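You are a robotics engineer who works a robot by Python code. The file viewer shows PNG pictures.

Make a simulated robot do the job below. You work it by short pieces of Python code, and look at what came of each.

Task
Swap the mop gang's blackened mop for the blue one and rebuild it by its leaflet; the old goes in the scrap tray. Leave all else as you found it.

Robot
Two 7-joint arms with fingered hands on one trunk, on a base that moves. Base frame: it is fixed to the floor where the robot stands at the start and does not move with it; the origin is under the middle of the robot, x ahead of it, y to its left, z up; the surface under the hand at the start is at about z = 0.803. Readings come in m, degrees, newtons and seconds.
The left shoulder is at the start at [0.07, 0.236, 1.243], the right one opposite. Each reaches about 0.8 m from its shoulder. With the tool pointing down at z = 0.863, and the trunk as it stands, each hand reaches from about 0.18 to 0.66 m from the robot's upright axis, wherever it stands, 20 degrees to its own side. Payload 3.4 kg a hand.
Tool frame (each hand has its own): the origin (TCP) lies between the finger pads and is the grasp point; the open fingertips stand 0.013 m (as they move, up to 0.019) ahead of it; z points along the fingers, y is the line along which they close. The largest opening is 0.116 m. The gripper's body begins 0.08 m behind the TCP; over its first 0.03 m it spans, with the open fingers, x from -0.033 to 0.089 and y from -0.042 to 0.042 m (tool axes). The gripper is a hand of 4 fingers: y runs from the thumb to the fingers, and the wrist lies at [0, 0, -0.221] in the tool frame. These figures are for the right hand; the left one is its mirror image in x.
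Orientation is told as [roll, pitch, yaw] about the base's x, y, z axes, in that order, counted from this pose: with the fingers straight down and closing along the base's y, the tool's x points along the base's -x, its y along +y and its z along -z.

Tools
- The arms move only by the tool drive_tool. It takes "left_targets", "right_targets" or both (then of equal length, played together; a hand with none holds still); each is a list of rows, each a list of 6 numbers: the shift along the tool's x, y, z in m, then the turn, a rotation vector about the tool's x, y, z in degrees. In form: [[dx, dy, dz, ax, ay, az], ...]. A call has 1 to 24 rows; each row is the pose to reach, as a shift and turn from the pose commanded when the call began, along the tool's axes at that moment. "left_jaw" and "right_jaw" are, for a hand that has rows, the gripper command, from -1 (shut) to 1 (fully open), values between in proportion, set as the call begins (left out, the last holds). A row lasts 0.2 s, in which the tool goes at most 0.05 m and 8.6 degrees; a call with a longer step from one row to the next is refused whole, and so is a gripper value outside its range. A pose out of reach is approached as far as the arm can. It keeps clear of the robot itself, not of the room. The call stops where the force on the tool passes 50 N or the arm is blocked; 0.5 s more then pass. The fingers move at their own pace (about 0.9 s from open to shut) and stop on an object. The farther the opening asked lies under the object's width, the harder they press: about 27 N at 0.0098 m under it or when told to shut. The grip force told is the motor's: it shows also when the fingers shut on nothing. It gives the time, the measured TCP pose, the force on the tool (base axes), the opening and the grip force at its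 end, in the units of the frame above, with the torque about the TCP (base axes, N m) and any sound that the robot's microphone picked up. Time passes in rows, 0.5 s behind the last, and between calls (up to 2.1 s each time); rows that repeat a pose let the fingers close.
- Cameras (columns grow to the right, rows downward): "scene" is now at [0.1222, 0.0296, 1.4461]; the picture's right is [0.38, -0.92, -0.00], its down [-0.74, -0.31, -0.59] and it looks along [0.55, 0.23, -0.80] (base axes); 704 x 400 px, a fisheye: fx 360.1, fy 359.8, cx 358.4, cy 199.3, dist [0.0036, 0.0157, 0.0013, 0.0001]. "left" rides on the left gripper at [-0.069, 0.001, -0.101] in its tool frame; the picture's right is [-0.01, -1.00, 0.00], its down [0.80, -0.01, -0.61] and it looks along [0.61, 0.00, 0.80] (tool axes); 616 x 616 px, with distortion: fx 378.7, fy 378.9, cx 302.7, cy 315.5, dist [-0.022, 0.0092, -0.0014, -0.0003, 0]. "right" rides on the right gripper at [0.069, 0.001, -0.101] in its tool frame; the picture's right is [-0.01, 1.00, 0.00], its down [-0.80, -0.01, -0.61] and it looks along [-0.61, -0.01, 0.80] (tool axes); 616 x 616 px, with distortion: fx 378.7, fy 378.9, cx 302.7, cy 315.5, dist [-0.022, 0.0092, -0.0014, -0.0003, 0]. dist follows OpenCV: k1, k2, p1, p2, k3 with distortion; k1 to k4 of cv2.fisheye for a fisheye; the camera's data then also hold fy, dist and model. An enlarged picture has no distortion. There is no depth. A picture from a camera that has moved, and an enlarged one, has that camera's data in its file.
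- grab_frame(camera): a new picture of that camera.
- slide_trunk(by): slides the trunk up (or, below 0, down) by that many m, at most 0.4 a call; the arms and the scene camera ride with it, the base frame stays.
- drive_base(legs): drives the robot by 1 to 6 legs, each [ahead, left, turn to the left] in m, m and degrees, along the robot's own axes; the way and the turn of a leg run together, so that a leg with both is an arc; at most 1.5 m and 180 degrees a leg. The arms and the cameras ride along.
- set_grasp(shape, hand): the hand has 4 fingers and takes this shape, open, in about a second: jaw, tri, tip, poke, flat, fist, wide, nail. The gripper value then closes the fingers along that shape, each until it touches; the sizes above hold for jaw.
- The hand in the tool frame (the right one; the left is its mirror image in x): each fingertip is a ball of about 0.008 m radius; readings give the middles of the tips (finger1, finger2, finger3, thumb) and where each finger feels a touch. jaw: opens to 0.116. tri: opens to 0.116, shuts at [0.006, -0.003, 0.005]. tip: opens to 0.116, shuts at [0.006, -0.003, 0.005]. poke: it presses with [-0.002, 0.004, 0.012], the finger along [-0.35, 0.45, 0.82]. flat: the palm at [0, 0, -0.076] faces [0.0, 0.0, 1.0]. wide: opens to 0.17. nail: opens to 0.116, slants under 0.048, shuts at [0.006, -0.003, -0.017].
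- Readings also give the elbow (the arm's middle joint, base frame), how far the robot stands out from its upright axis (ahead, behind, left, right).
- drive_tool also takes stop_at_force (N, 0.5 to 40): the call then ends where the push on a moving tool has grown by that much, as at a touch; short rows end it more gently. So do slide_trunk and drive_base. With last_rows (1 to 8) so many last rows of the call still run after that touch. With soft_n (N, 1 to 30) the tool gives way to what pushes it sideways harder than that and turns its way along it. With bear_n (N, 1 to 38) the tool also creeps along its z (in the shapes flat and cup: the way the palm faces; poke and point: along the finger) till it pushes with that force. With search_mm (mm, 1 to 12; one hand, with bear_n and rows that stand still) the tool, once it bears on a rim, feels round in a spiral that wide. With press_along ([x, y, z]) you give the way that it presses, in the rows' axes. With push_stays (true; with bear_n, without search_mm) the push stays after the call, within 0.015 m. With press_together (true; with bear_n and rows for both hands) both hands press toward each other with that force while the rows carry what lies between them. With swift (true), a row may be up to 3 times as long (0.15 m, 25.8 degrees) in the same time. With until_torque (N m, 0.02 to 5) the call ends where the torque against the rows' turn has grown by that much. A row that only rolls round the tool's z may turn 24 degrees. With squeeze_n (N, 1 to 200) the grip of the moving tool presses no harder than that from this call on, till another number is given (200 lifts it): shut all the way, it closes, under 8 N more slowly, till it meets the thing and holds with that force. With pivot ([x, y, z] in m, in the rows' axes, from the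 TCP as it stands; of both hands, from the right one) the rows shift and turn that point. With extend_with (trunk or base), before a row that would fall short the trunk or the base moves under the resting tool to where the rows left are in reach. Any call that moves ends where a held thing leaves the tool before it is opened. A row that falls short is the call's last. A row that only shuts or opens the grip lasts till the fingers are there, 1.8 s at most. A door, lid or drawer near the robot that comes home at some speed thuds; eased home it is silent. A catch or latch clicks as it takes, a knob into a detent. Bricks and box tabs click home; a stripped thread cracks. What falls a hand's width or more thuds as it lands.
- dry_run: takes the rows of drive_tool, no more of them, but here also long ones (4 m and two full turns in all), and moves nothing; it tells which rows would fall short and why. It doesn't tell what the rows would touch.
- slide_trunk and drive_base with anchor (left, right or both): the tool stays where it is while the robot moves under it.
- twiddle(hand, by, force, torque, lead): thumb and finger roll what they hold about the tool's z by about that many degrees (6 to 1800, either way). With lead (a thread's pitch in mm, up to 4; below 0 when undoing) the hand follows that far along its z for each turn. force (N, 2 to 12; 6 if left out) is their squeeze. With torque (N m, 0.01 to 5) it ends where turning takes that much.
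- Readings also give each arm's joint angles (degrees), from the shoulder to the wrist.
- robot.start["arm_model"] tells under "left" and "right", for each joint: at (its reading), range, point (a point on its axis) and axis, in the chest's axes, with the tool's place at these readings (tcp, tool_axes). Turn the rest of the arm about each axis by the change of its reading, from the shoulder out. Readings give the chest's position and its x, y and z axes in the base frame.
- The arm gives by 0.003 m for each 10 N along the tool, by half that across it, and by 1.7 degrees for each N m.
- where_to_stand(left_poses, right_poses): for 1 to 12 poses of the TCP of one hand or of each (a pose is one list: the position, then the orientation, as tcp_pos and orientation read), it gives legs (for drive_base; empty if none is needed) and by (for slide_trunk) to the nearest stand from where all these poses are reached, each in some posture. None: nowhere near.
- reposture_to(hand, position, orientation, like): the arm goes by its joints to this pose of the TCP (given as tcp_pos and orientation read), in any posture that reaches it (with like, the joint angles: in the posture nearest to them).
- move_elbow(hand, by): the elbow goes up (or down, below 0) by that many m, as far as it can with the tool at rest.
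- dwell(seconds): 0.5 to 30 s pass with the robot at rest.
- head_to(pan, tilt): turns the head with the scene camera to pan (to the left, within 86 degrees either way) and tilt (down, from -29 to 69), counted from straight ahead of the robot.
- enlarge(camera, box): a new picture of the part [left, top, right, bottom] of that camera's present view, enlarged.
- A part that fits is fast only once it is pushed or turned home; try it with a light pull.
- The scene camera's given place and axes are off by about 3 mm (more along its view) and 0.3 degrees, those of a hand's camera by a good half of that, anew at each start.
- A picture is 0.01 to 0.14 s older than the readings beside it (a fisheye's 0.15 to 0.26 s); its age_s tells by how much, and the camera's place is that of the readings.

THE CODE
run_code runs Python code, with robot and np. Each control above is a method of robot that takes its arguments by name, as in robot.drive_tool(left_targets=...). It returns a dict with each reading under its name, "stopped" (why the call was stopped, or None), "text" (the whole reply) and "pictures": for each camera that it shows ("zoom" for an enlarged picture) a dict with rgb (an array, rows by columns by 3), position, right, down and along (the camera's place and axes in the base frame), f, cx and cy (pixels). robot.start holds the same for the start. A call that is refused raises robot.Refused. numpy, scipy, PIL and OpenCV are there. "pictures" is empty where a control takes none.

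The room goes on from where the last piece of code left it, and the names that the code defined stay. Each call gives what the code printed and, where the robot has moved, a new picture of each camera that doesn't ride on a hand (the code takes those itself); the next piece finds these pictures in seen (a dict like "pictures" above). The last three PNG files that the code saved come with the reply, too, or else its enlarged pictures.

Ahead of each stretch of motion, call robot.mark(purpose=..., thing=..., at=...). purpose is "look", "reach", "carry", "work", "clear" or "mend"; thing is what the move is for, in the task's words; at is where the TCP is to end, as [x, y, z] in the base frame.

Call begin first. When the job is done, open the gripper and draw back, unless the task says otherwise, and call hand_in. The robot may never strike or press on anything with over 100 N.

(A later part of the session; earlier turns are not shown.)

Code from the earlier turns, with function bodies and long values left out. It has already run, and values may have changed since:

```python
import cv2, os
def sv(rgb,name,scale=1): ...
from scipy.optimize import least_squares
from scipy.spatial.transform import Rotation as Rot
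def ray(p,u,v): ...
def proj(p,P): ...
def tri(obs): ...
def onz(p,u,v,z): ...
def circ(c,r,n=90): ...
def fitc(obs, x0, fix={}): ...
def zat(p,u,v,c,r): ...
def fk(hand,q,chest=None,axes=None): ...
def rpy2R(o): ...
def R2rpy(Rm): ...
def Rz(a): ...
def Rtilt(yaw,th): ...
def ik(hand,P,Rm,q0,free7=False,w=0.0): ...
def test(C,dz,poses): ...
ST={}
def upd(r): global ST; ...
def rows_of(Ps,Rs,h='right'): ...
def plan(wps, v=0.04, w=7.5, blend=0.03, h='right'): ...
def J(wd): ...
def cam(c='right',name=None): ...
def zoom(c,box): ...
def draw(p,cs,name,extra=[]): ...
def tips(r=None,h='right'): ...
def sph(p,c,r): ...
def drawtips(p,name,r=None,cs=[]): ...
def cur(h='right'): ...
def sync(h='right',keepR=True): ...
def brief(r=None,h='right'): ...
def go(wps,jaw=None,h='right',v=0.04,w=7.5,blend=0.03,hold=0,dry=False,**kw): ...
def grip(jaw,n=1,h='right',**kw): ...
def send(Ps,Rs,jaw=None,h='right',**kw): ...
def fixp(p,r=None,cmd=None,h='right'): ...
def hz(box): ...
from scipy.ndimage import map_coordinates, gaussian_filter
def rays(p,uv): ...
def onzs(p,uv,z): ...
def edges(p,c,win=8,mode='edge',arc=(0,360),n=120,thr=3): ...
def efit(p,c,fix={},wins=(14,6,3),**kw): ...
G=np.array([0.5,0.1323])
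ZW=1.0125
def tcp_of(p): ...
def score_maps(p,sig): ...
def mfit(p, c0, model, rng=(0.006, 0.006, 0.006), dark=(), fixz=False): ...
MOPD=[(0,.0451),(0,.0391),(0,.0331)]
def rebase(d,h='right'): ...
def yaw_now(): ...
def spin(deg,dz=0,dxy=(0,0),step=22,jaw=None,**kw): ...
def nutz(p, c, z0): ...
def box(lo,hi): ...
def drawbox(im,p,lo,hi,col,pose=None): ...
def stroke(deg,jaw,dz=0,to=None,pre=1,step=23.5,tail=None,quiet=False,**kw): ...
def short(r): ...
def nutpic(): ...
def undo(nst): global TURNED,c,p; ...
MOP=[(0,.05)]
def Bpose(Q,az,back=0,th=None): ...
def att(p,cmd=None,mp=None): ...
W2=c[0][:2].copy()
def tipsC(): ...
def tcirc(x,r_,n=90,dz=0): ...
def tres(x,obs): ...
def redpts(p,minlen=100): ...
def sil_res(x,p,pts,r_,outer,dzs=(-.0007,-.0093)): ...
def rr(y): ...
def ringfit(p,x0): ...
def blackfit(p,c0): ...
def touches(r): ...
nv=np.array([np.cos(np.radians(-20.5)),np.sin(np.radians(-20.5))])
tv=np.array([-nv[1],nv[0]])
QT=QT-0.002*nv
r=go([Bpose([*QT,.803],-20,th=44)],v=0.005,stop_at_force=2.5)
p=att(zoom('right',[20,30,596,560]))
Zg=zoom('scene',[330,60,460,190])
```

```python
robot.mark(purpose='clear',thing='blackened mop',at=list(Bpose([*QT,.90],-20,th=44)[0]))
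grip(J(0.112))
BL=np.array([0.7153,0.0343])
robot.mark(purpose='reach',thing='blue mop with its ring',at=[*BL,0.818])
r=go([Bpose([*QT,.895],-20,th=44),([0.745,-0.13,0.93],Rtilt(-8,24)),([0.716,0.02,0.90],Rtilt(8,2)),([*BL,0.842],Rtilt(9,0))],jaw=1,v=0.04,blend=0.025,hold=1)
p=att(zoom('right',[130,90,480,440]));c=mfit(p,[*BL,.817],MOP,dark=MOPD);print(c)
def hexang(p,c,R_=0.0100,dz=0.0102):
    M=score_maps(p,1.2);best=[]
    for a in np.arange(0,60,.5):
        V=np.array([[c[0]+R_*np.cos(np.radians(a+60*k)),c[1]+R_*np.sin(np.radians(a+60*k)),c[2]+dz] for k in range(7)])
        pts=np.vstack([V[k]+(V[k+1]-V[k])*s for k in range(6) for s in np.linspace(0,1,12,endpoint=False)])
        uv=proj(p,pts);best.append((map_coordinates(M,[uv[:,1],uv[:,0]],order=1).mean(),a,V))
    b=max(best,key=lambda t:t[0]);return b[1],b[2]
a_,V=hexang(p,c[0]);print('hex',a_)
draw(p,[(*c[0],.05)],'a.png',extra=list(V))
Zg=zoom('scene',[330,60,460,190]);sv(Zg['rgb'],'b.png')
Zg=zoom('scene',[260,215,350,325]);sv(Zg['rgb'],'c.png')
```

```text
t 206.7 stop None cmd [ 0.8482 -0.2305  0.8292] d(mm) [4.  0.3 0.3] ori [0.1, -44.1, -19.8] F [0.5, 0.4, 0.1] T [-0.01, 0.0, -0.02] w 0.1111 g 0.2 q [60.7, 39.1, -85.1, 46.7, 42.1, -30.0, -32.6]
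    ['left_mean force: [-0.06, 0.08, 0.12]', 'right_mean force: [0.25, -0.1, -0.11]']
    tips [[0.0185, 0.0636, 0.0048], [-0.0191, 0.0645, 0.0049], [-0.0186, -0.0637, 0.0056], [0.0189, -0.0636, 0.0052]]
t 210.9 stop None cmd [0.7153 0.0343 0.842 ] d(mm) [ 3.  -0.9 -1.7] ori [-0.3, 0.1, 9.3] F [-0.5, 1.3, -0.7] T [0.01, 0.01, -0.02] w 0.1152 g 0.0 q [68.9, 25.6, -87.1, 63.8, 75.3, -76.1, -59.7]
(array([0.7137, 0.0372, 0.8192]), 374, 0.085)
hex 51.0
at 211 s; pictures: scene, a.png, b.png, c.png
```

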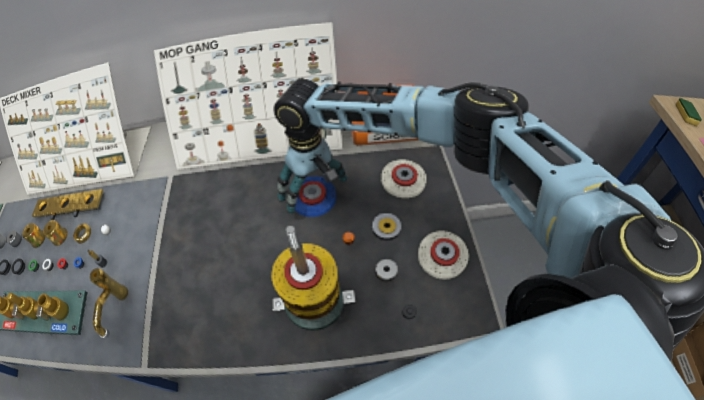

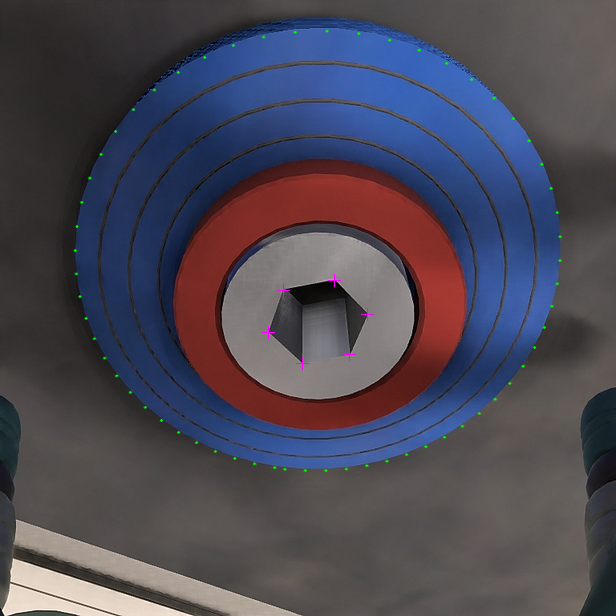

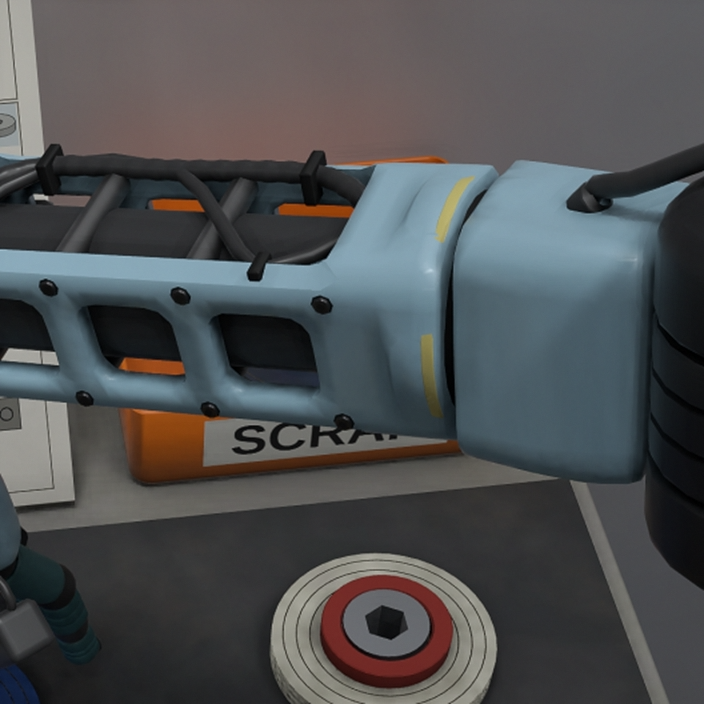

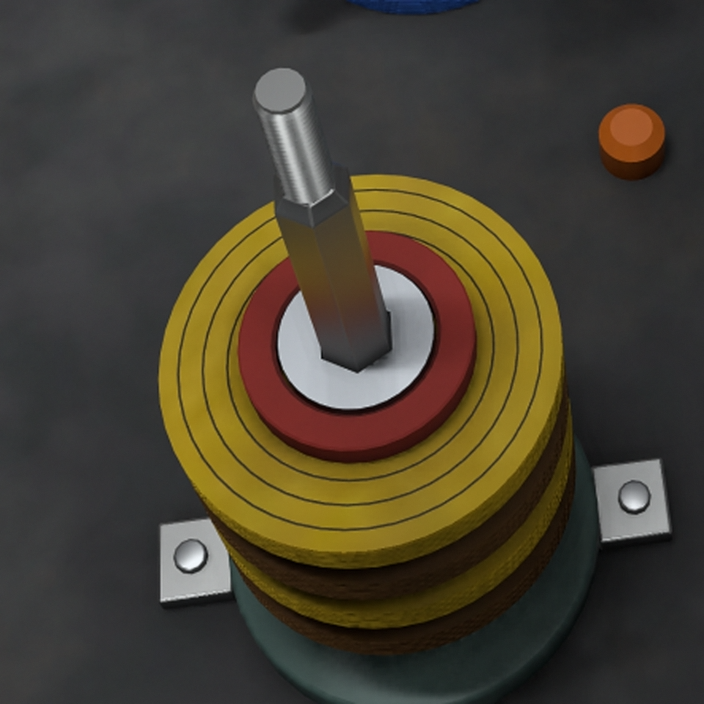

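```python
cs=mfit(Zg,[.5036,.1337,1.0065-.071],[(0,.05)],dark=MOPD,rng=(.004,.004,.006));print('yellow',cs,cs[0][2]-1.0065)
rebase(np.array([0.7134,0.0368,0.8183])-np.array([*BL,0.817]))
r=go([([*BL,0.818],None)],v=0.01,stop_at_force=3)
p=att(zoom('right',[70,90,540,520]));c=mfit(p,[*BL,.817],MOP,dark=MOPD);print(c)
off=c[0]-cur()[0];print(off)
if np.abs(off[:2]).max()<0.003 and -0.003<off[2]<0.001:
    r=grip(J(0.078),squeeze_n=20)
    p=att(zoom('right',[70,90,540,520]));c=mfit(p,[*BL,.817],MOP,dark=MOPD);print(c,touches(r),hexang(p,c[0])[0])
```

```text
yellow (array([0.5032, 0.1339, 0.9347]), 439, 0.064) -0.07181453758249345
t 212.4 stop None cmd [0.7153 0.0343 0.818 ] d(mm) [-1.2  1.2  0.1] ori [-0.3, 0.2, 9.3] F [0.2, -0.1, -0.3] T [0.02, 0.0, 0.0] w 0.1152 g 0.0 q [66.8, 23.9, -87.5, 61.1, 74.2, -73.8, -60.2]
(array([0.7164, 0.0338, 0.8172]), 339, 0.099)
[ 0.0011 -0.0005 -0.0008]
t 213.8 stop None cmd [0.7153 0.0343 0.818 ] d(mm) [-1.2  1.4 -0.1] ori [-0.2, 0.1, 9.3] F [-0.1, -0.2, 0.9] T [0.03, -0.03, 0.0] w 0.0876 g 19.6 q [66.8, 23.9, -87.5, 61.2, 74.3, -73.8, -60.2]
    ['left_mean force: [0.08, -0.12, -0.13]', 'right_mean force: [0.04, 0.01, -0.14]', 'right_touch: [[0.0169, 0.0463, 0.0036], [-0.018, 0.0488, 0.0041], [-0.0168, -0.0467, 0.0041], [0.017, -0.046, 0.0029]]']
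    tips [[0.019, 0.0512, 0.0051], [-0.0186, 0.052, 0.0051], [-0.0191, -0.0508, 0.004], [0.0189, -0.0502, 0.0048]]
(array([0.7165, 0.0341, 0.8174]), 317, 0.101) [array([0.6911, 0.0772, 0.8143]), array([0.7252, 0.0854, 0.8137]), array([ 0.7394, -0.0091,  0.814 ]), array([ 0.706 , -0.0139,  0.8153])] 51.0
at 214 s; pictures: scene, 249_zoom.png, 251_zoom.png
```

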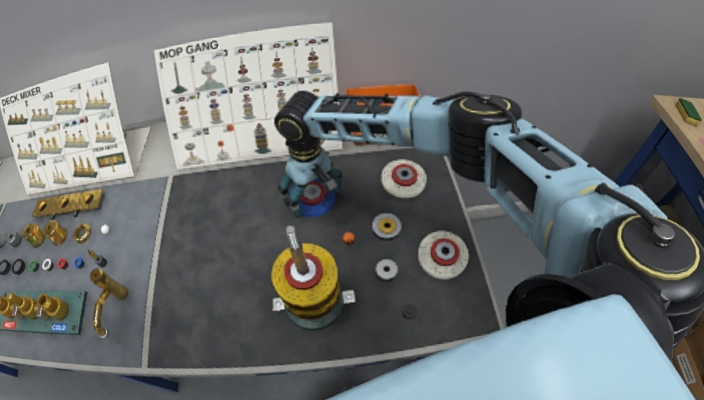

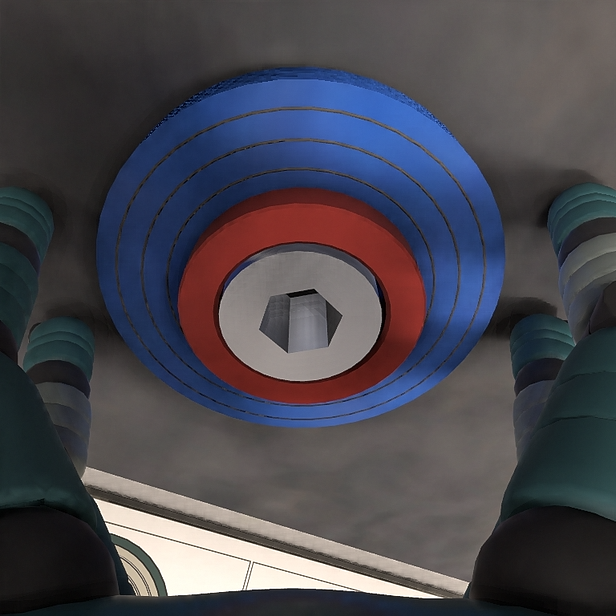

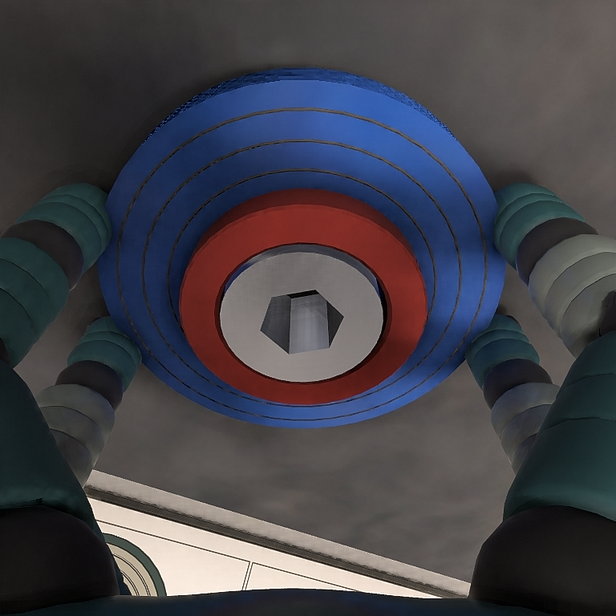

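```python
ZY=ZW-0.072
robot.mark(purpose='carry',thing='blue mop with its ring',at=[*G,0.999])
YI=-2.5
r=go([([*BL,0.88],None),([0.66,0.06,1.09],Rtilt(2,0)),([0.55,0.11,1.11],Rtilt(YI,0)),([G[0]-.001,G[1],1.096],None)],v=0.04,blend=0.025,hold=2)
def align(zlow,name='a.png'):
    p=att(zoom('right',[70,90,540,520]))
    ch=mfit(p,cur()[0]+[0,0,-.0006],MOP,dark=MOPD,rng=(.003,.003,.003));ha=hexang(p,ch[0])[0]
    q=att(zoom('right',[190,40,420,270]))
    cl=lowfit(q,ch[0],zlow)
    draw(q,[(*cl[0],.05),(*cl[0],.0391)],name)
    print('held',ch,'hex',ha,'below',cl,'offset mm',np.round((cl[0]-ch[0])[:2]*1000,1));return ch[0],cl[0],ha
def lowfit(p,held,z,rng=.008):
    # fit the printed circles of the mop underneath, where the held part does not hide them
    c0=np.array([*G,z]);M=score_maps(p,2.0);rs_=[.05,.0451,.0391,.0331]
    def vis(P):
        o=np.array(p['position']);ok=np.ones(len(P),bool)
        for zz in (held[2]+.001,held[2]-.015):
            Q=o+(P-o)*((zz-o[2])/(P[:,2]-o[2]))[:,None];ok&=np.linalg.norm(Q[:,:2]-held[:2],axis=1)>HELDR+.0012
        return ok
    pts=np.vstack([circ((0,0,0),r_,180) for r_ in rs_]);pts=pts[vis(pts+c0)]
    def sc(c):
        uv=proj(p,pts+c);return map_coordinates(M,[uv[:,1],uv[:,0]],order=1,cval=0).mean()
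    g=np.arange(-rng,rng+1e-6,.0005);b=max((sc(c0+[a,b,0]),a,b) for a in g for b in g);c=c0+[b[1],b[2],0]
    for win in (4,3):
        Es=[]
        for r_ in rs_[1:]:
            E=edges(p,[*c,r_],win,mode='dark',thr=8,n=240)
            if len(E): E=E[vis(onzs(p,E,z))]
            if len(E): Es.append((r_,E))
        s=least_squares(lambda x:np.concatenate([(np.linalg.norm(onzs(p,E,z)[:,:2]-x,axis=1)-r_)*1000 for r_,E in Es]),c[:2],loss='cauchy',f_scale=.15,x_scale=1e-3);c[:2]=s.x
    return c,len(s.fun),round(float(np.median(np.abs(s.fun))),3)
HELDR=.05
ch,cl,ha=align(ZY)
Zg=zoom('scene',[235,170,365,320]);sv(Zg['rgb'],'b.png')
```

```text
t 217.5 stop None cmd [0.499  0.1323 1.096 ] d(mm) [-0.1  2.3 -1.3] ori [0.0, -0.2, -2.0] F [0.6, -0.7, -0.3] T [-0.01, 0.0, 0.02] w 0.0867 g 20.3 q [93.7, 32.7, -77.0, 122.4, 100.5, -100.9, 3.1]
    ['left_mean force: [0.02, 0.01, -0.19]', 'right_mean force: [-0.31, 0.04, -1.12]', 'right_touch: [[0.0173, 0.0468, 0.004], [-0.0172, 0.0475, 0.0043], [-0.0172, -0.0466, 0.0041], [0.0174, -0.0451, 0.0051]]']
held (array([0.5004, 0.1321, 1.0955]), 277, 0.112) hex 40.0 below (array([0.5013, 0.1315, 0.9405]), 203, 0.052) offset mm [ 0.9 -0.6]
at 217 s; pictures: scene, a.png, b.png
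```

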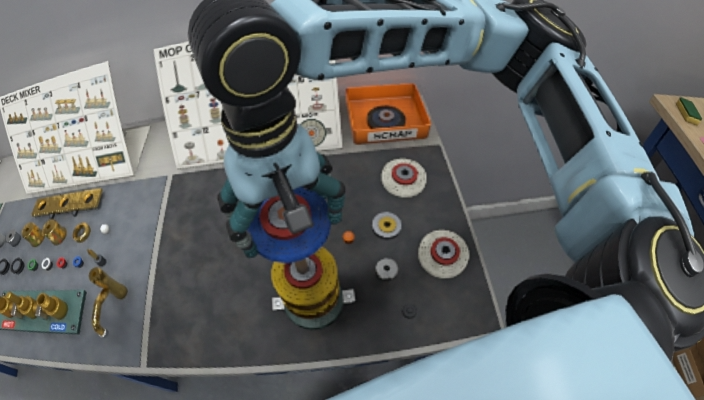

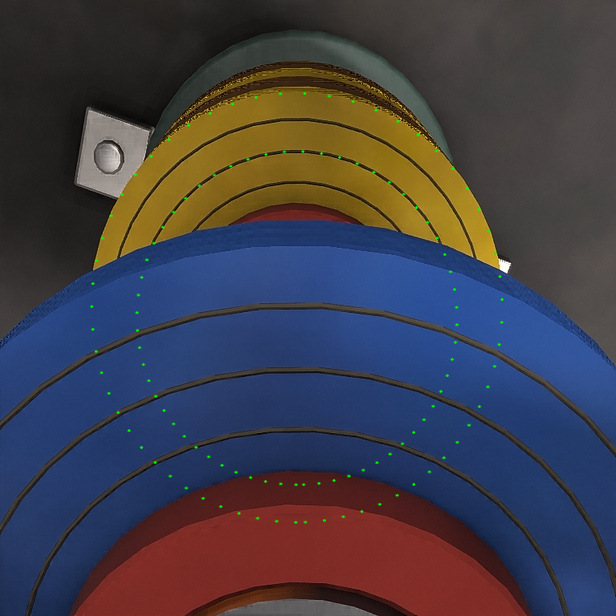

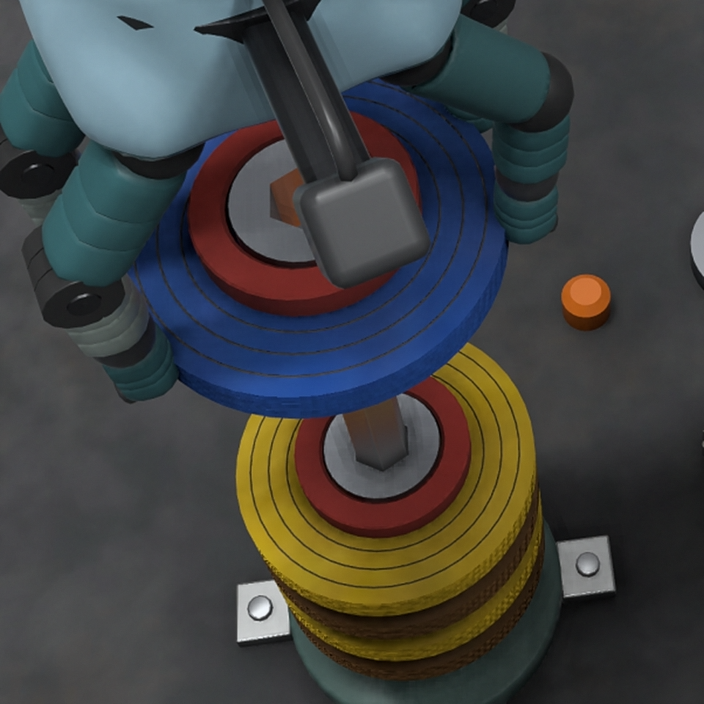

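```python
P,Rc=cur();d=(cl-ch)*[1,1,0]
Pn=P+d
r=go([([Pn[0],Pn[1],1.085],Rtilt(YI-.3,0)),([Pn[0],Pn[1],1.000],None)],v=0.005,blend=0.004,stop_at_force=6)
ch,cl,ha=align(ZY)
p=att(zoom('right',[70,90,540,600]));sv(p['rgb'],'b.png')
Zg=zoom('scene',[235,190,365,340]);sv(Zg['rgb'],'c.png')
```

```text
t 222.4 stop None cmd [0.4999 0.1317 1.    ] d(mm) [-0.9  0.7 -1. ] ori [-0.1, -0.1, -2.5] F [-0.1, -0.5, -1.4] T [0.0, 0.03, 0.0] w 0.0866 g 20.6 q [84.4, 34.4, -87.2, 124.9, 85.8, -92.4, 2.8]
    ['right_touch: [[0.0171, 0.0473, 0.0044], [-0.0174, 0.048, 0.0042], [-0.017, -0.0469, 0.0045], [0.0175, -0.0462, 0.005]]']
held (array([0.5015, 0.1315, 0.9994]), 328, 0.108) hex 38.0 below (array([0.5013, 0.132 , 0.9405]), 34, 0.029) offset mm [-0.3  0.5]
at 222 s; pictures: scene, a.png, b.png, c.png
```

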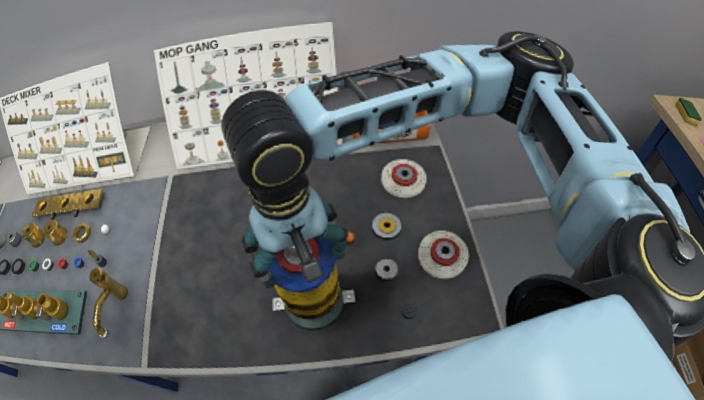

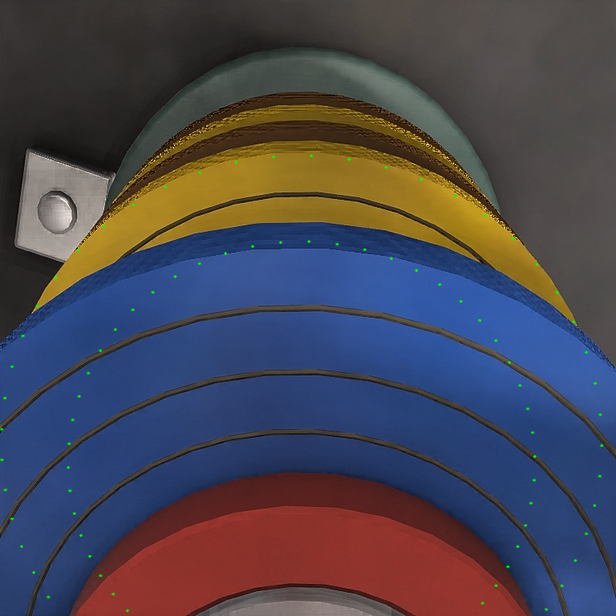

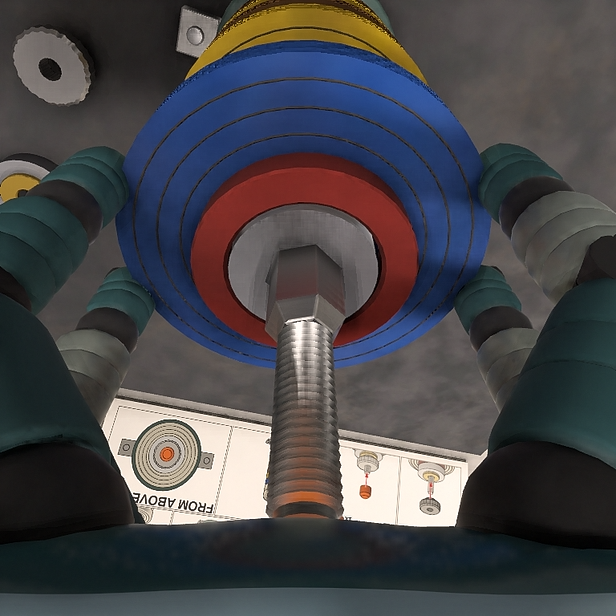

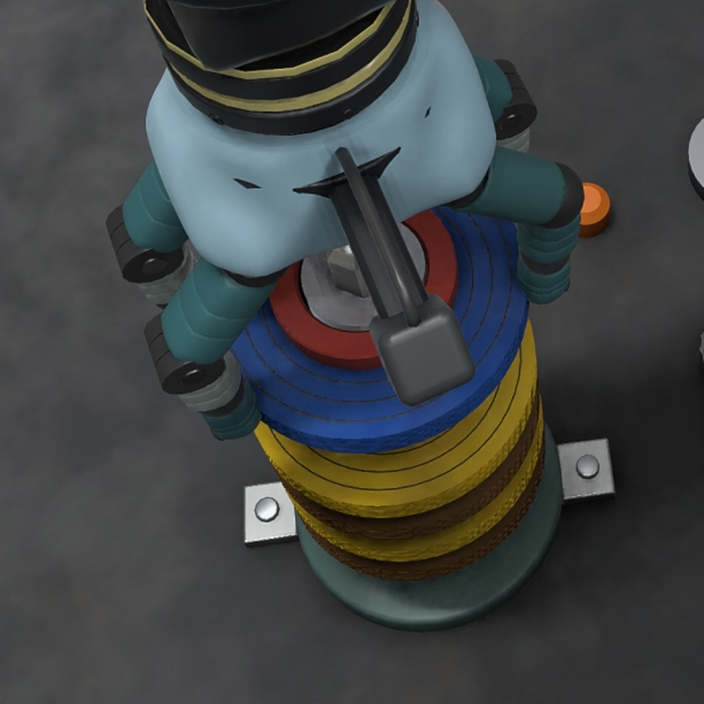

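```python
robot.mark(purpose='clear',thing='blue mop with its ring',at=[*G,1.10])
r=grip(1)
p=att(zoom('right',[130,60,480,410]))
c=mfit(p,[.5013,.132,ZW-.048],MOP,dark=MOPD,rng=(.003,.003,.006));print(c)
Zg=zoom('scene',[235,190,365,340])
```

```text
t 223.7 stop None cmd [0.4999 0.1317 1.    ] d(mm) [-1.   0.9 -0.6] ori [0.0, -0.1, -2.3] F [-0.2, -0.7, -0.3] T [-0.04, 0.01, 0.04] w 0.1162 g 0.1 q [84.5, 34.4, -87.1, 124.9, 85.9, -92.4, 2.8]
    ['left_mean force: [-0.13, 0.03, 0.15]', 'right_mean force: [0.06, 0.0, -0.36]']
    tips [[0.0188, 0.0656, 0.0047], [-0.0188, 0.0668, 0.0046], [-0.019, -0.0659, 0.0051], [0.0184, -0.0661, 0.0047]]
(array([0.5012, 0.1318, 0.9644]), 351, 0.079)
at 224 s; pictures: scene, 265_zoom.png, 266_zoom.png
```

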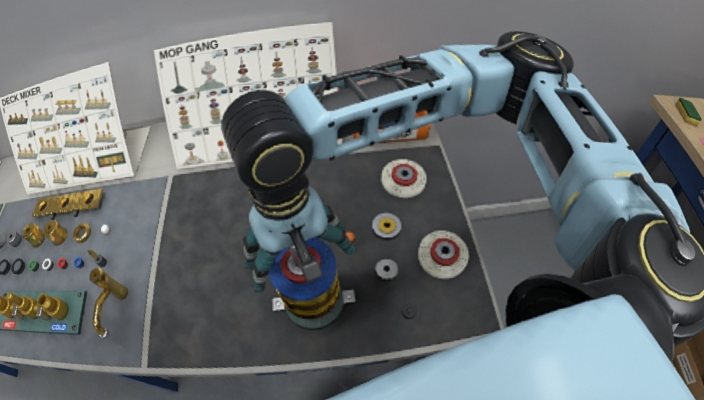

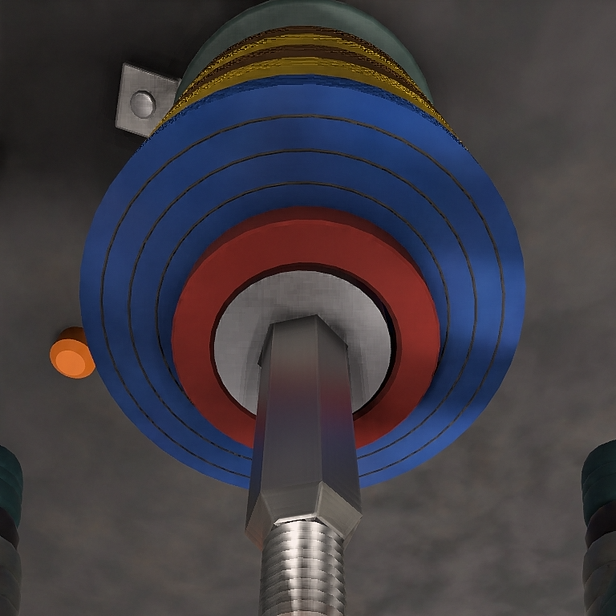

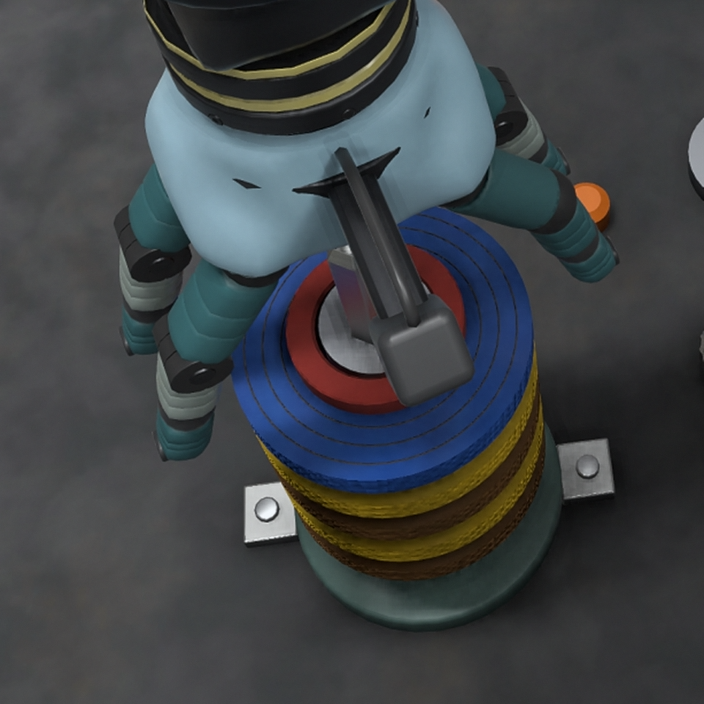

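```python
def fetch_mop(XY,via,yaw=0):
    global c,p
    r=go(via+[([*XY,0.89],Rtilt(yaw,0)),([*XY,0.842],None)],jaw=1,v=0.045,blend=0.025,hold=2)
    p=att(zoom('right',[130,90,480,440]));c=mfit(p,[*XY,.817],MOP,dark=MOPD,rng=(.008,.008,.006));print(c,'hex',hexang(p,c[0])[0])
    if c[2]>0.15: return None
    T=np.r_[c[0][:2],0.5*(c[0][2]+0.817)+0.0008]
    r=go([(T,None)],v=0.01,stop_at_force=3)
    p=att(zoom('right',[70,90,540,520]));c=mfit(p,T,MOP,dark=MOPD)
    off=c[0]-cur()[0];print('off',off)
    if np.abs(off[:2]).max()<0.0035 and -0.0025<off[2]<0.0015:
        r=grip(J(0.078),squeeze_n=20)
    else:
        r=go([(c[0]+[0,0,.0008],None)],jaw=J(0.078),hold=3,squeeze_n=20)
    p=att(zoom('right',[70,90,540,520]));c=mfit(p,cur()[0],MOP,dark=MOPD);ha=hexang(p,c[0])[0];print(c,'in hand',c[0]-cur()[0],'hex',ha,len(touches(r)))
    return ha
robot.mark(purpose='reach',thing='lower white mop with its ring',at=[*W2,0.818])
P,Rc=cur()
ha=fetch_mop(W2,[([P[0],P[1],1.105],None),([0.57,0.02,1.11],None)])
```

```text
t 227.3 stop None cmd [ 0.6629 -0.1643  0.842 ] d(mm) [0.9 0.8 1.8] ori [0.1, -0.1, 0.3] F [-0.2, 0.0, -0.6] T [0.03, -0.01, 0.01] w 0.1161 g 0.1 q [66.9, 57.0, -87.1, 79.8, 80.2, -71.3, -66.2]
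    ['left_mean force: [0.11, 0.19, 0.43]', 'right_mean force: [1.01, -0.12, -1.09]']
(array([ 0.6623, -0.1653,  0.8161]), 439, 0.057) hex 39.0
t 229.1 stop None cmd [ 0.6623 -0.1653  0.8174] d(mm) [0.5 0.6 1.2] ori [0.0, -0.2, 0.3] F [-0.3, 0.7, 0.2] T [0.0, 0.04, -0.02] w 0.1161 g 0.1 q [64.4, 55.3, -87.5, 76.7, 79.5, -68.4, -67.1]
off [ 0.0004  0.0007 -0.0008]
t 230.2 stop None cmd [ 0.6623 -0.1653  0.8174] d(mm) [0.6 0.6 1.1] ori [0.0, -0.2, 0.3] F [-0.3, 0.2, -0.2] T [0.03, -0.02, 0.03] w 0.0869 g 19.7 q [64.4, 55.3, -87.5, 76.7, 79.4, -68.3, -67.1]
    ['left_mean force: [-0.02, -0.03, -0.12]', 'right_mean force: [-0.01, 0.04, -0.28]', 'right_touch: [[0.0161, 0.0462, 0.0033], [-0.0164, 0.0474, 0.0021], [-0.0167, -0.0459, 0.0047], [0.0179, -0.046, 0.0055]]']
    tips [[0.019, 0.052, 0.0047], [-0.0187, 0.052, 0.0048], [-0.0191, -0.0514, 0.0051], [0.0187, -0.0498, 0.0053]]
(array([ 0.6626, -0.1651,  0.8168]), 416, 0.066) in hand [ 0.0003  0.0003 -0.0005] hex 38.5 4
at 230 s; pictures: scene, 269_zoom.png, 271_zoom.png, 273_zoom.png
```

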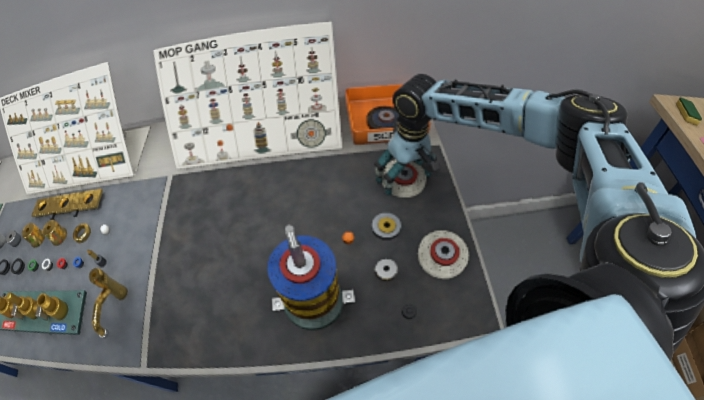

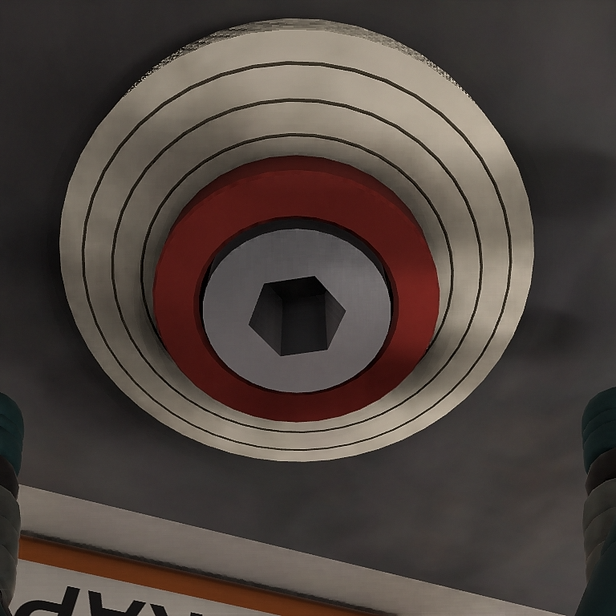

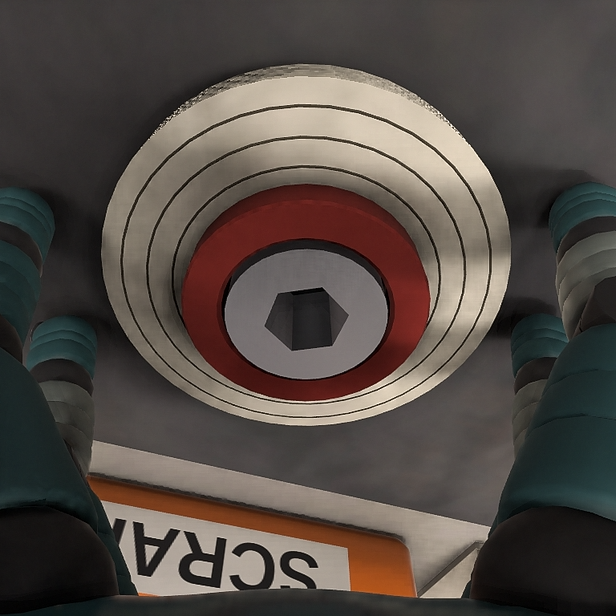

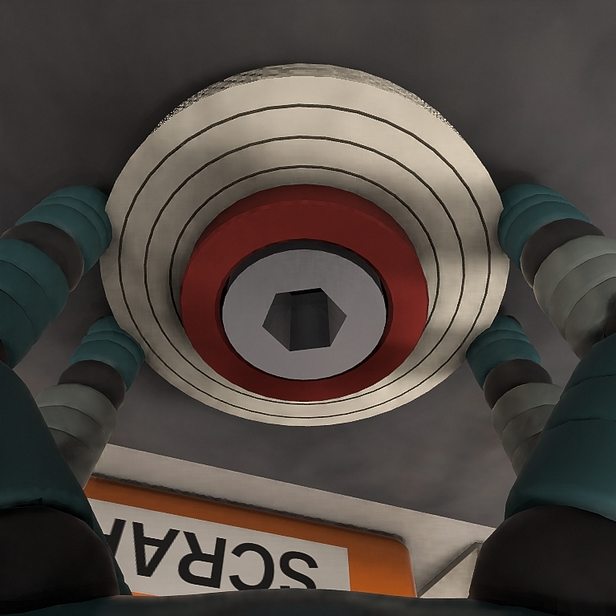

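```python
GC=np.array([0.5013,0.1319])
def mount_mop(via,ha,zlow,zend):
    global ch,cl
    inh=c[0]-cur()[0];yaw=yaw_now()+(39.3-ha+30)%60-30
    r=go(via+[([GC[0]-inh[0],GC[1]-inh[1],1.096],Rtilt(yaw,0))],v=0.04,blend=0.025,hold=2)
    if r['stopped']: return r
    ch,cl,ha=align(zlow);d=(cl-ch)*[1,1,0]
    if np.abs(d).max()>0.005: print('large offset');return r
    Pn=cur()[0]+0.7*d
    r=go([([Pn[0],Pn[1],1.085],None),([Pn[0],Pn[1],zend],None)],v=0.005,blend=0.004,stop_at_force=6)
    p=att(zoom('right',[70,90,540,600]));sv(p['rgb'],'b.png')
    print(mfit(p,cur()[0]+[0,0,-.0006],MOP,dark=MOPD,rng=(.003,.003,.003)))
    return r
robot.mark(purpose='carry',thing='lower white mop with its ring',at=[*G,1.0])
r=mount_mop([([*cur()[0][:2],0.88],None),([0.60,-0.04,1.08],None),([0.53,0.08,1.112],None)],ha,ZW-.048,0.9995)
```

```text
t 234.1 stop None cmd [0.501  0.1316 1.096 ] d(mm) [-2.6  0.5  0.8] ori [0.1, -0.2, 1.1] F [-0.6, 0.3, -1.7] T [-0.02, 0.03, -0.02] w 0.0848 g 17.7 q [94.2, 33.3, -77.2, 122.7, 101.0, -100.6, -0.2]
    ['left_mean force: [-0.03, -0.19, 0.01]', 'right_mean force: [-0.05, 0.43, -1.08]', 'right_touch: [[0.016, 0.0439, 0.0058], [-0.0174, 0.0493, 0.0039], [-0.0174, -0.0483, 0.0039], [0.0171, -0.0412, 0.0049]]']
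held (array([0.4997, 0.1318, 1.0981]), 172, 0.375) hex 2.0 below (array([0.5035, 0.1327, 0.9645]), 62, 0.038) offset mm [3.8 0.8]
t 235.5 stop stopped in row 5 (right hand): the force on the tool changed by as much as was asked; the commanded pose now lies on the row's line, as far along as the tool got cmd [0.5028 0.132  1.0884] d(mm) [-1.3  0.1 -0.2] ori [0.1, -0.1, 1.1] F [-1.9, 0.4, 0.4] T [-0.01, 0.01, -0.01] w 0.0847 g 17.8 q [93.2, 33.2, -77.9, 122.3, 99.5, -100.0, -0.8]
    ['right_touch: [[0.0158, 0.0435, 0.0052], [-0.0176, 0.05, 0.0037], [-0.0169, -0.0486, 0.0036], [0.0171, -0.0417, 0.0048]]', "stopped in row 5 (right hand): the force on the tool changed by as much as was asked; the commanded pose now lies on the row's line, as far along as the tool got"]
(array([0.503 , 0.1322, 1.0892]), 200, 0.326)
at 235 s; pictures: scene, a.png, b.png
```

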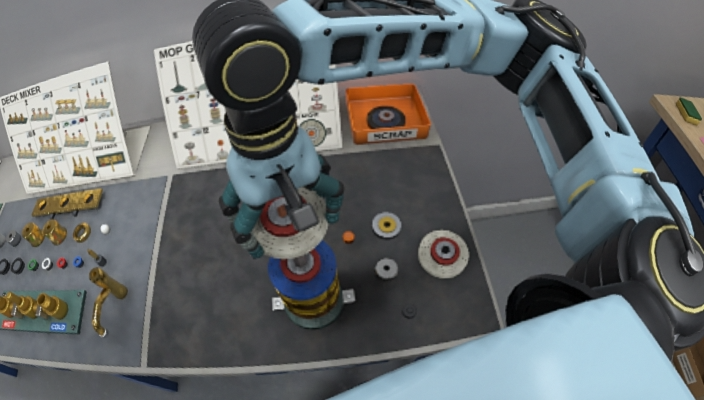

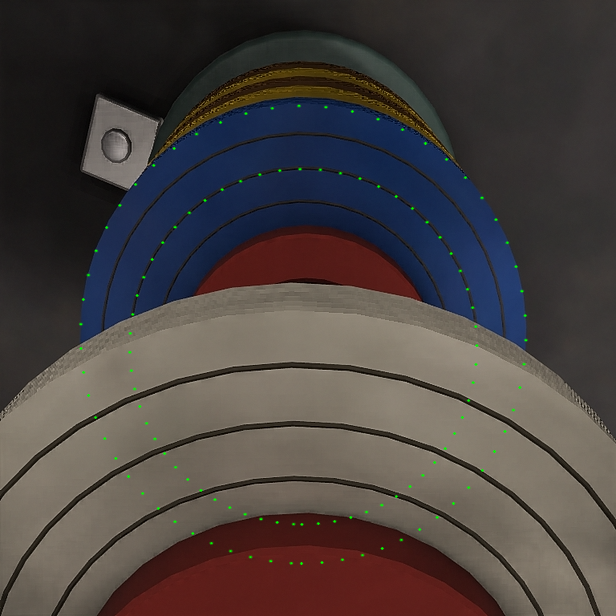

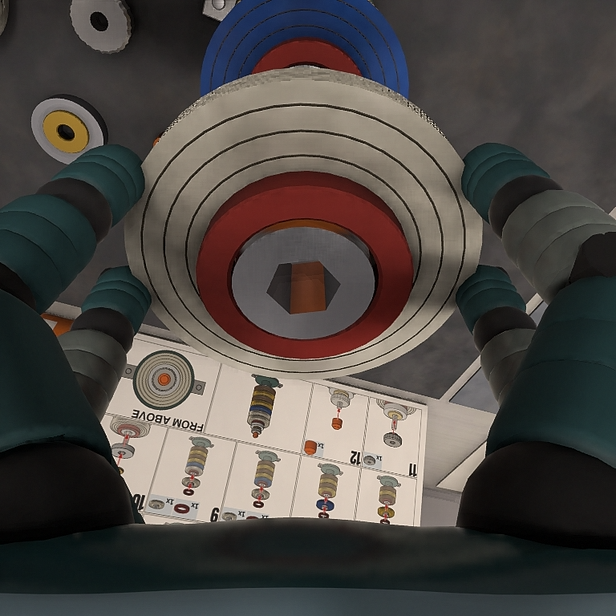

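```python
print(ST['text'].split('right_tcp_pos')[1][:900])
def tedges(p,x,r_,dz,win,mode='dark',n=120,thr=8):
    im=gaussian_filter(np.asarray(p['rgb'],float),(0.8,0.8,0));H,W=im.shape[:2]
    A=proj(p,tcirc(x,r_,n,dz));B=proj(p,tcirc(x,r_+1e-4,n,dz));N=B-A;N/=np.linalg.norm(N,axis=1)[:,None]
    s=np.arange(-win,win+.01,.25);out=[]
    for a,nn in zip(A,N):
        pts=a+s[:,None]*nn
        if pts.min()<2 or pts[:,0].max()>W-3 or pts[:,1].max()>H-3: continue
        v=np.stack([map_coordinates(im[:,:,k],[pts[:,1],pts[:,0]],order=1) for k in range(3)],1)
        if mode=='edge': g=np.linalg.norm(np.gradient(gaussian_filter(v,(2,0)),axis=0),axis=1)*4
        else: m=v.mean(1);g=np.median(m)-m
        i=np.argmax(g)
        if g[i]>thr and 0<i<len(s)-1: out.append(pts[i])
    return np.array(out)
def tfit(p,x0,model):
    x=np.array(x0,float)
    for win in (6,4,3):
        obs=[(p,tedges(p,x,r_,dz,win,m,thr=8 if m=='dark' else 3),r_,dz) for dz,r_,m in model];obs=[o for o in obs if len(o[1])]
        s=least_squares(tres,x,args=(obs,),x_scale=[1e-3]*3+[.05]*2,loss='cauchy',f_scale=.15);x=s.x
    return x,len(s.fun),round(float(np.median(np.abs(s.fun))),3)
MT=[(0,.0451,'dark'),(0,.0391,'dark'),(0,.0331,'dark'),(.0098,.019,'edge')]
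p=att(zoom('right',[70,90,540,520]))
c0=mfit(p,cur()[0]+[.006,0,-.001],MOP,dark=MOPD,rng=(.008,.004,.006));print(c0)
x=tfit(p,np.r_[c0[0],0,0],MT);print(x,np.degrees(x[0][3:]),'in hand',x[0][:3]-cur()[0])
a_,V=hexang(p,x[0][:3]);print(a_)
im=np.ascontiguousarray(p['rgb']).copy()
for r_,dz in ((.0451,0),(.0331,0),(.019,.0098)):
    for u,v in proj(p,tcirc(x[0],r_,60,dz)): cv2.circle(im,(int(round(u)),int(round(v))),1,(0,255,0),-1)
for u,v in proj(p,V): cv2.circle(im,(int(round(u)),int(round(v))),2,(255,0,255),-1)
sv(im,'a.png')
q=att(zoom('right',[190,40,420,270]));print(lowfit(q,x[0][:3],ZW-.048))
Zg=zoom('scene',[235,170,365,320]);sv(Zg['rgb'],'b.png')
```

```text
: [0.5015, 0.1321, 1.0882]
right_orientation: [0.1, -0.1, 1.1]
right_force: [-1.9, 0.4, 0.4]
right_ft_torque: [-0.01, 0.01, -0.01]
right_width: 0.0847
right_gripper_force: 17.8
right_shape: tri
right_fingertips: [[0.0184, 0.0481, 0.0063], [-0.0192, 0.0533, 0.0056], [-0.0197, -0.0533, 0.0043], [0.0199, -0.0468, 0.0048]]
right_touch: [[0.0158, 0.0435, 0.0052], [-0.0176, 0.05, 0.0037], [-0.0169, -0.0486, 0.0036], [0.0171, -0.0417, 0.0048]]
right_joint angles: [93.2, 33.2, -77.9, 122.3, 99.5, -100.0, -0.8]
right_elbow: [0.4715, -0.1681, 1.252]
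right joints allow a turn about the tool's z of: [210.0, -170.0]
trunk travel left (down, up): [-0.739, 0.201]
robot x, y, heading: [0.1571, 0.1964, 0.0]
stands out: [0.564, 0.263, 0.454, 0.426]
chest position: [0.1615, 0.1972, 1.2323]
chest axes: [[1.0, 0.0011, -0.0025], [-0.0011, 1.0, -0.0006], [0.0025, 0.0006, 1.0]]
head pan, tilt: [-27.9, 54.9]
sto
(array([0.5104, 0.132 , 1.0859]), 416, 0.118)
(array([ 0.5105,  0.132 ,  1.086 , -0.0004, -0.0144]), 419, 0.059) [-0.0239 -0.8264] in hand [ 0.0077 -0.     -0.0024]
38.5
(array([0.5015, 0.1322, 0.9645]), 227, 0.059)
at 235 s; pictures: a.png, b.png
```

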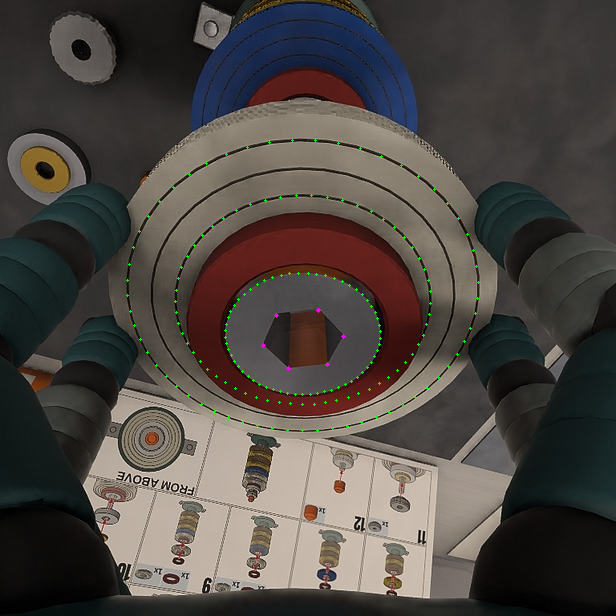

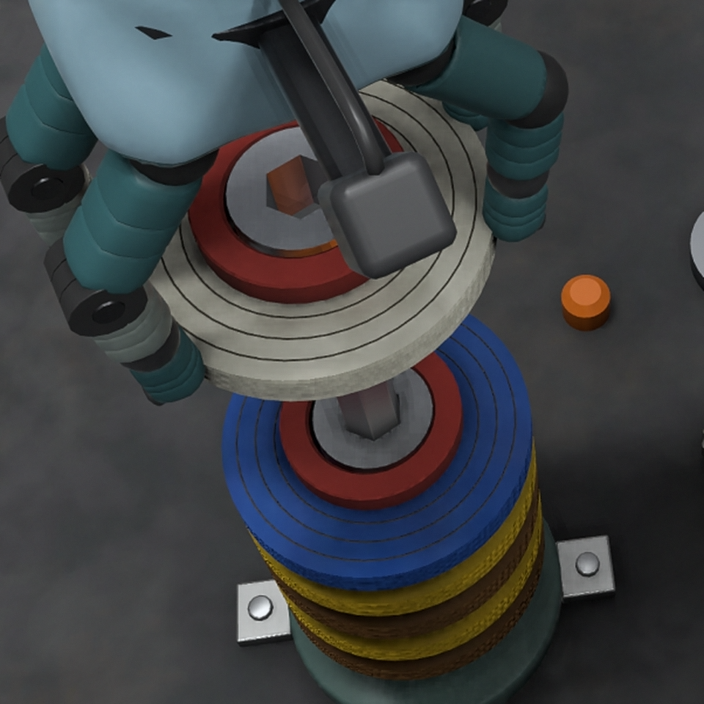

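```python
robot.mark(purpose='mend',thing='lower white mop with its ring',at=[0.4938,0.1322,1.0])
P,Rc=cur();Rn=Rot.from_rotvec([0,np.radians(.6),0]).as_matrix()@Rtilt(yaw_now()+.5,0)
r=send([P+[-.001,0,.002],P+[-.005,0,.003],P+[-.009,.0002,.002],P+[-.009,.0002,.002]],[Rc,Rn,Rn,Rn]);brief()
p=att(zoom('right',[70,90,540,520]))
x=tfit(p,np.r_[cur()[0]+[.0077,0,-.0024],0,0],MT);q=att(zoom('right',[190,40,420,270]));cl=lowfit(q,x[0][:3],ZW-.048)
d=(cl[0]-x[0][:3])*[1,1,0];print(x,cl,d)
if np.abs(d).max()<0.003 and x[2]<0.12:
    Pn=cur()[0]+0.7*d
    r=go([([Pn[0],Pn[1],1.083],None),([Pn[0],Pn[1],0.9995],None)],v=0.005,blend=0.003,stop_at_force=6)
    p=att(zoom('right',[70,90,540,600]))
    print(tfit(p,np.r_[cur()[0]+[.0077,0,-.0024],0,0],MT))
```

```text
t 237.0 stop None cmd [0.4938 0.1322 1.0904] d(mm) [-1.   0.8 -1.1] ori [-0.1, 0.5, 1.5] F [0.3, -0.5, -1.0] T [0.01, 0.01, -0.01] w 0.0847 g 18.3 q [93.3, 33.0, -77.5, 123.3, 100.7, -100.4, 0.2]
    ['right_touch: [[0.0166, 0.0438, 0.0066], [-0.0173, 0.048, 0.0037], [-0.0173, -0.048, 0.0037], [0.0166, -0.0414, 0.0051]]']
(array([ 0.5015,  0.1323,  1.0878, -0.0023, -0.0047]), 418, 0.059) (array([0.5018, 0.1322, 0.9645]), 140, 0.053) [ 0.0003 -0.0001 -0.    ]
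t 241.7 stop None cmd [0.494  0.1321 0.9995] d(mm) [-2.3 -0.3  1.3] ori [-0.1, 0.5, 1.5] F [-0.3, -0.4, -1.2] T [-0.01, 0.0, -0.03] w 0.0843 g 17.6 q [84.1, 34.5, -86.5, 125.7, 86.6, -93.1, -0.5]
    ['right_touch: [[0.0169, 0.044, 0.0049], [-0.0171, 0.0494, 0.0034], [-0.0169, -0.0481, 0.0034], [0.0162, -0.0412, 0.0052]]']
(array([ 0.5019,  0.1323,  0.9969, -0.0007, -0.0009]), 413, 0.064)
at 242 s; pictures: scene, 285_zoom.png, 286_zoom.png, 288_zoom.png
```

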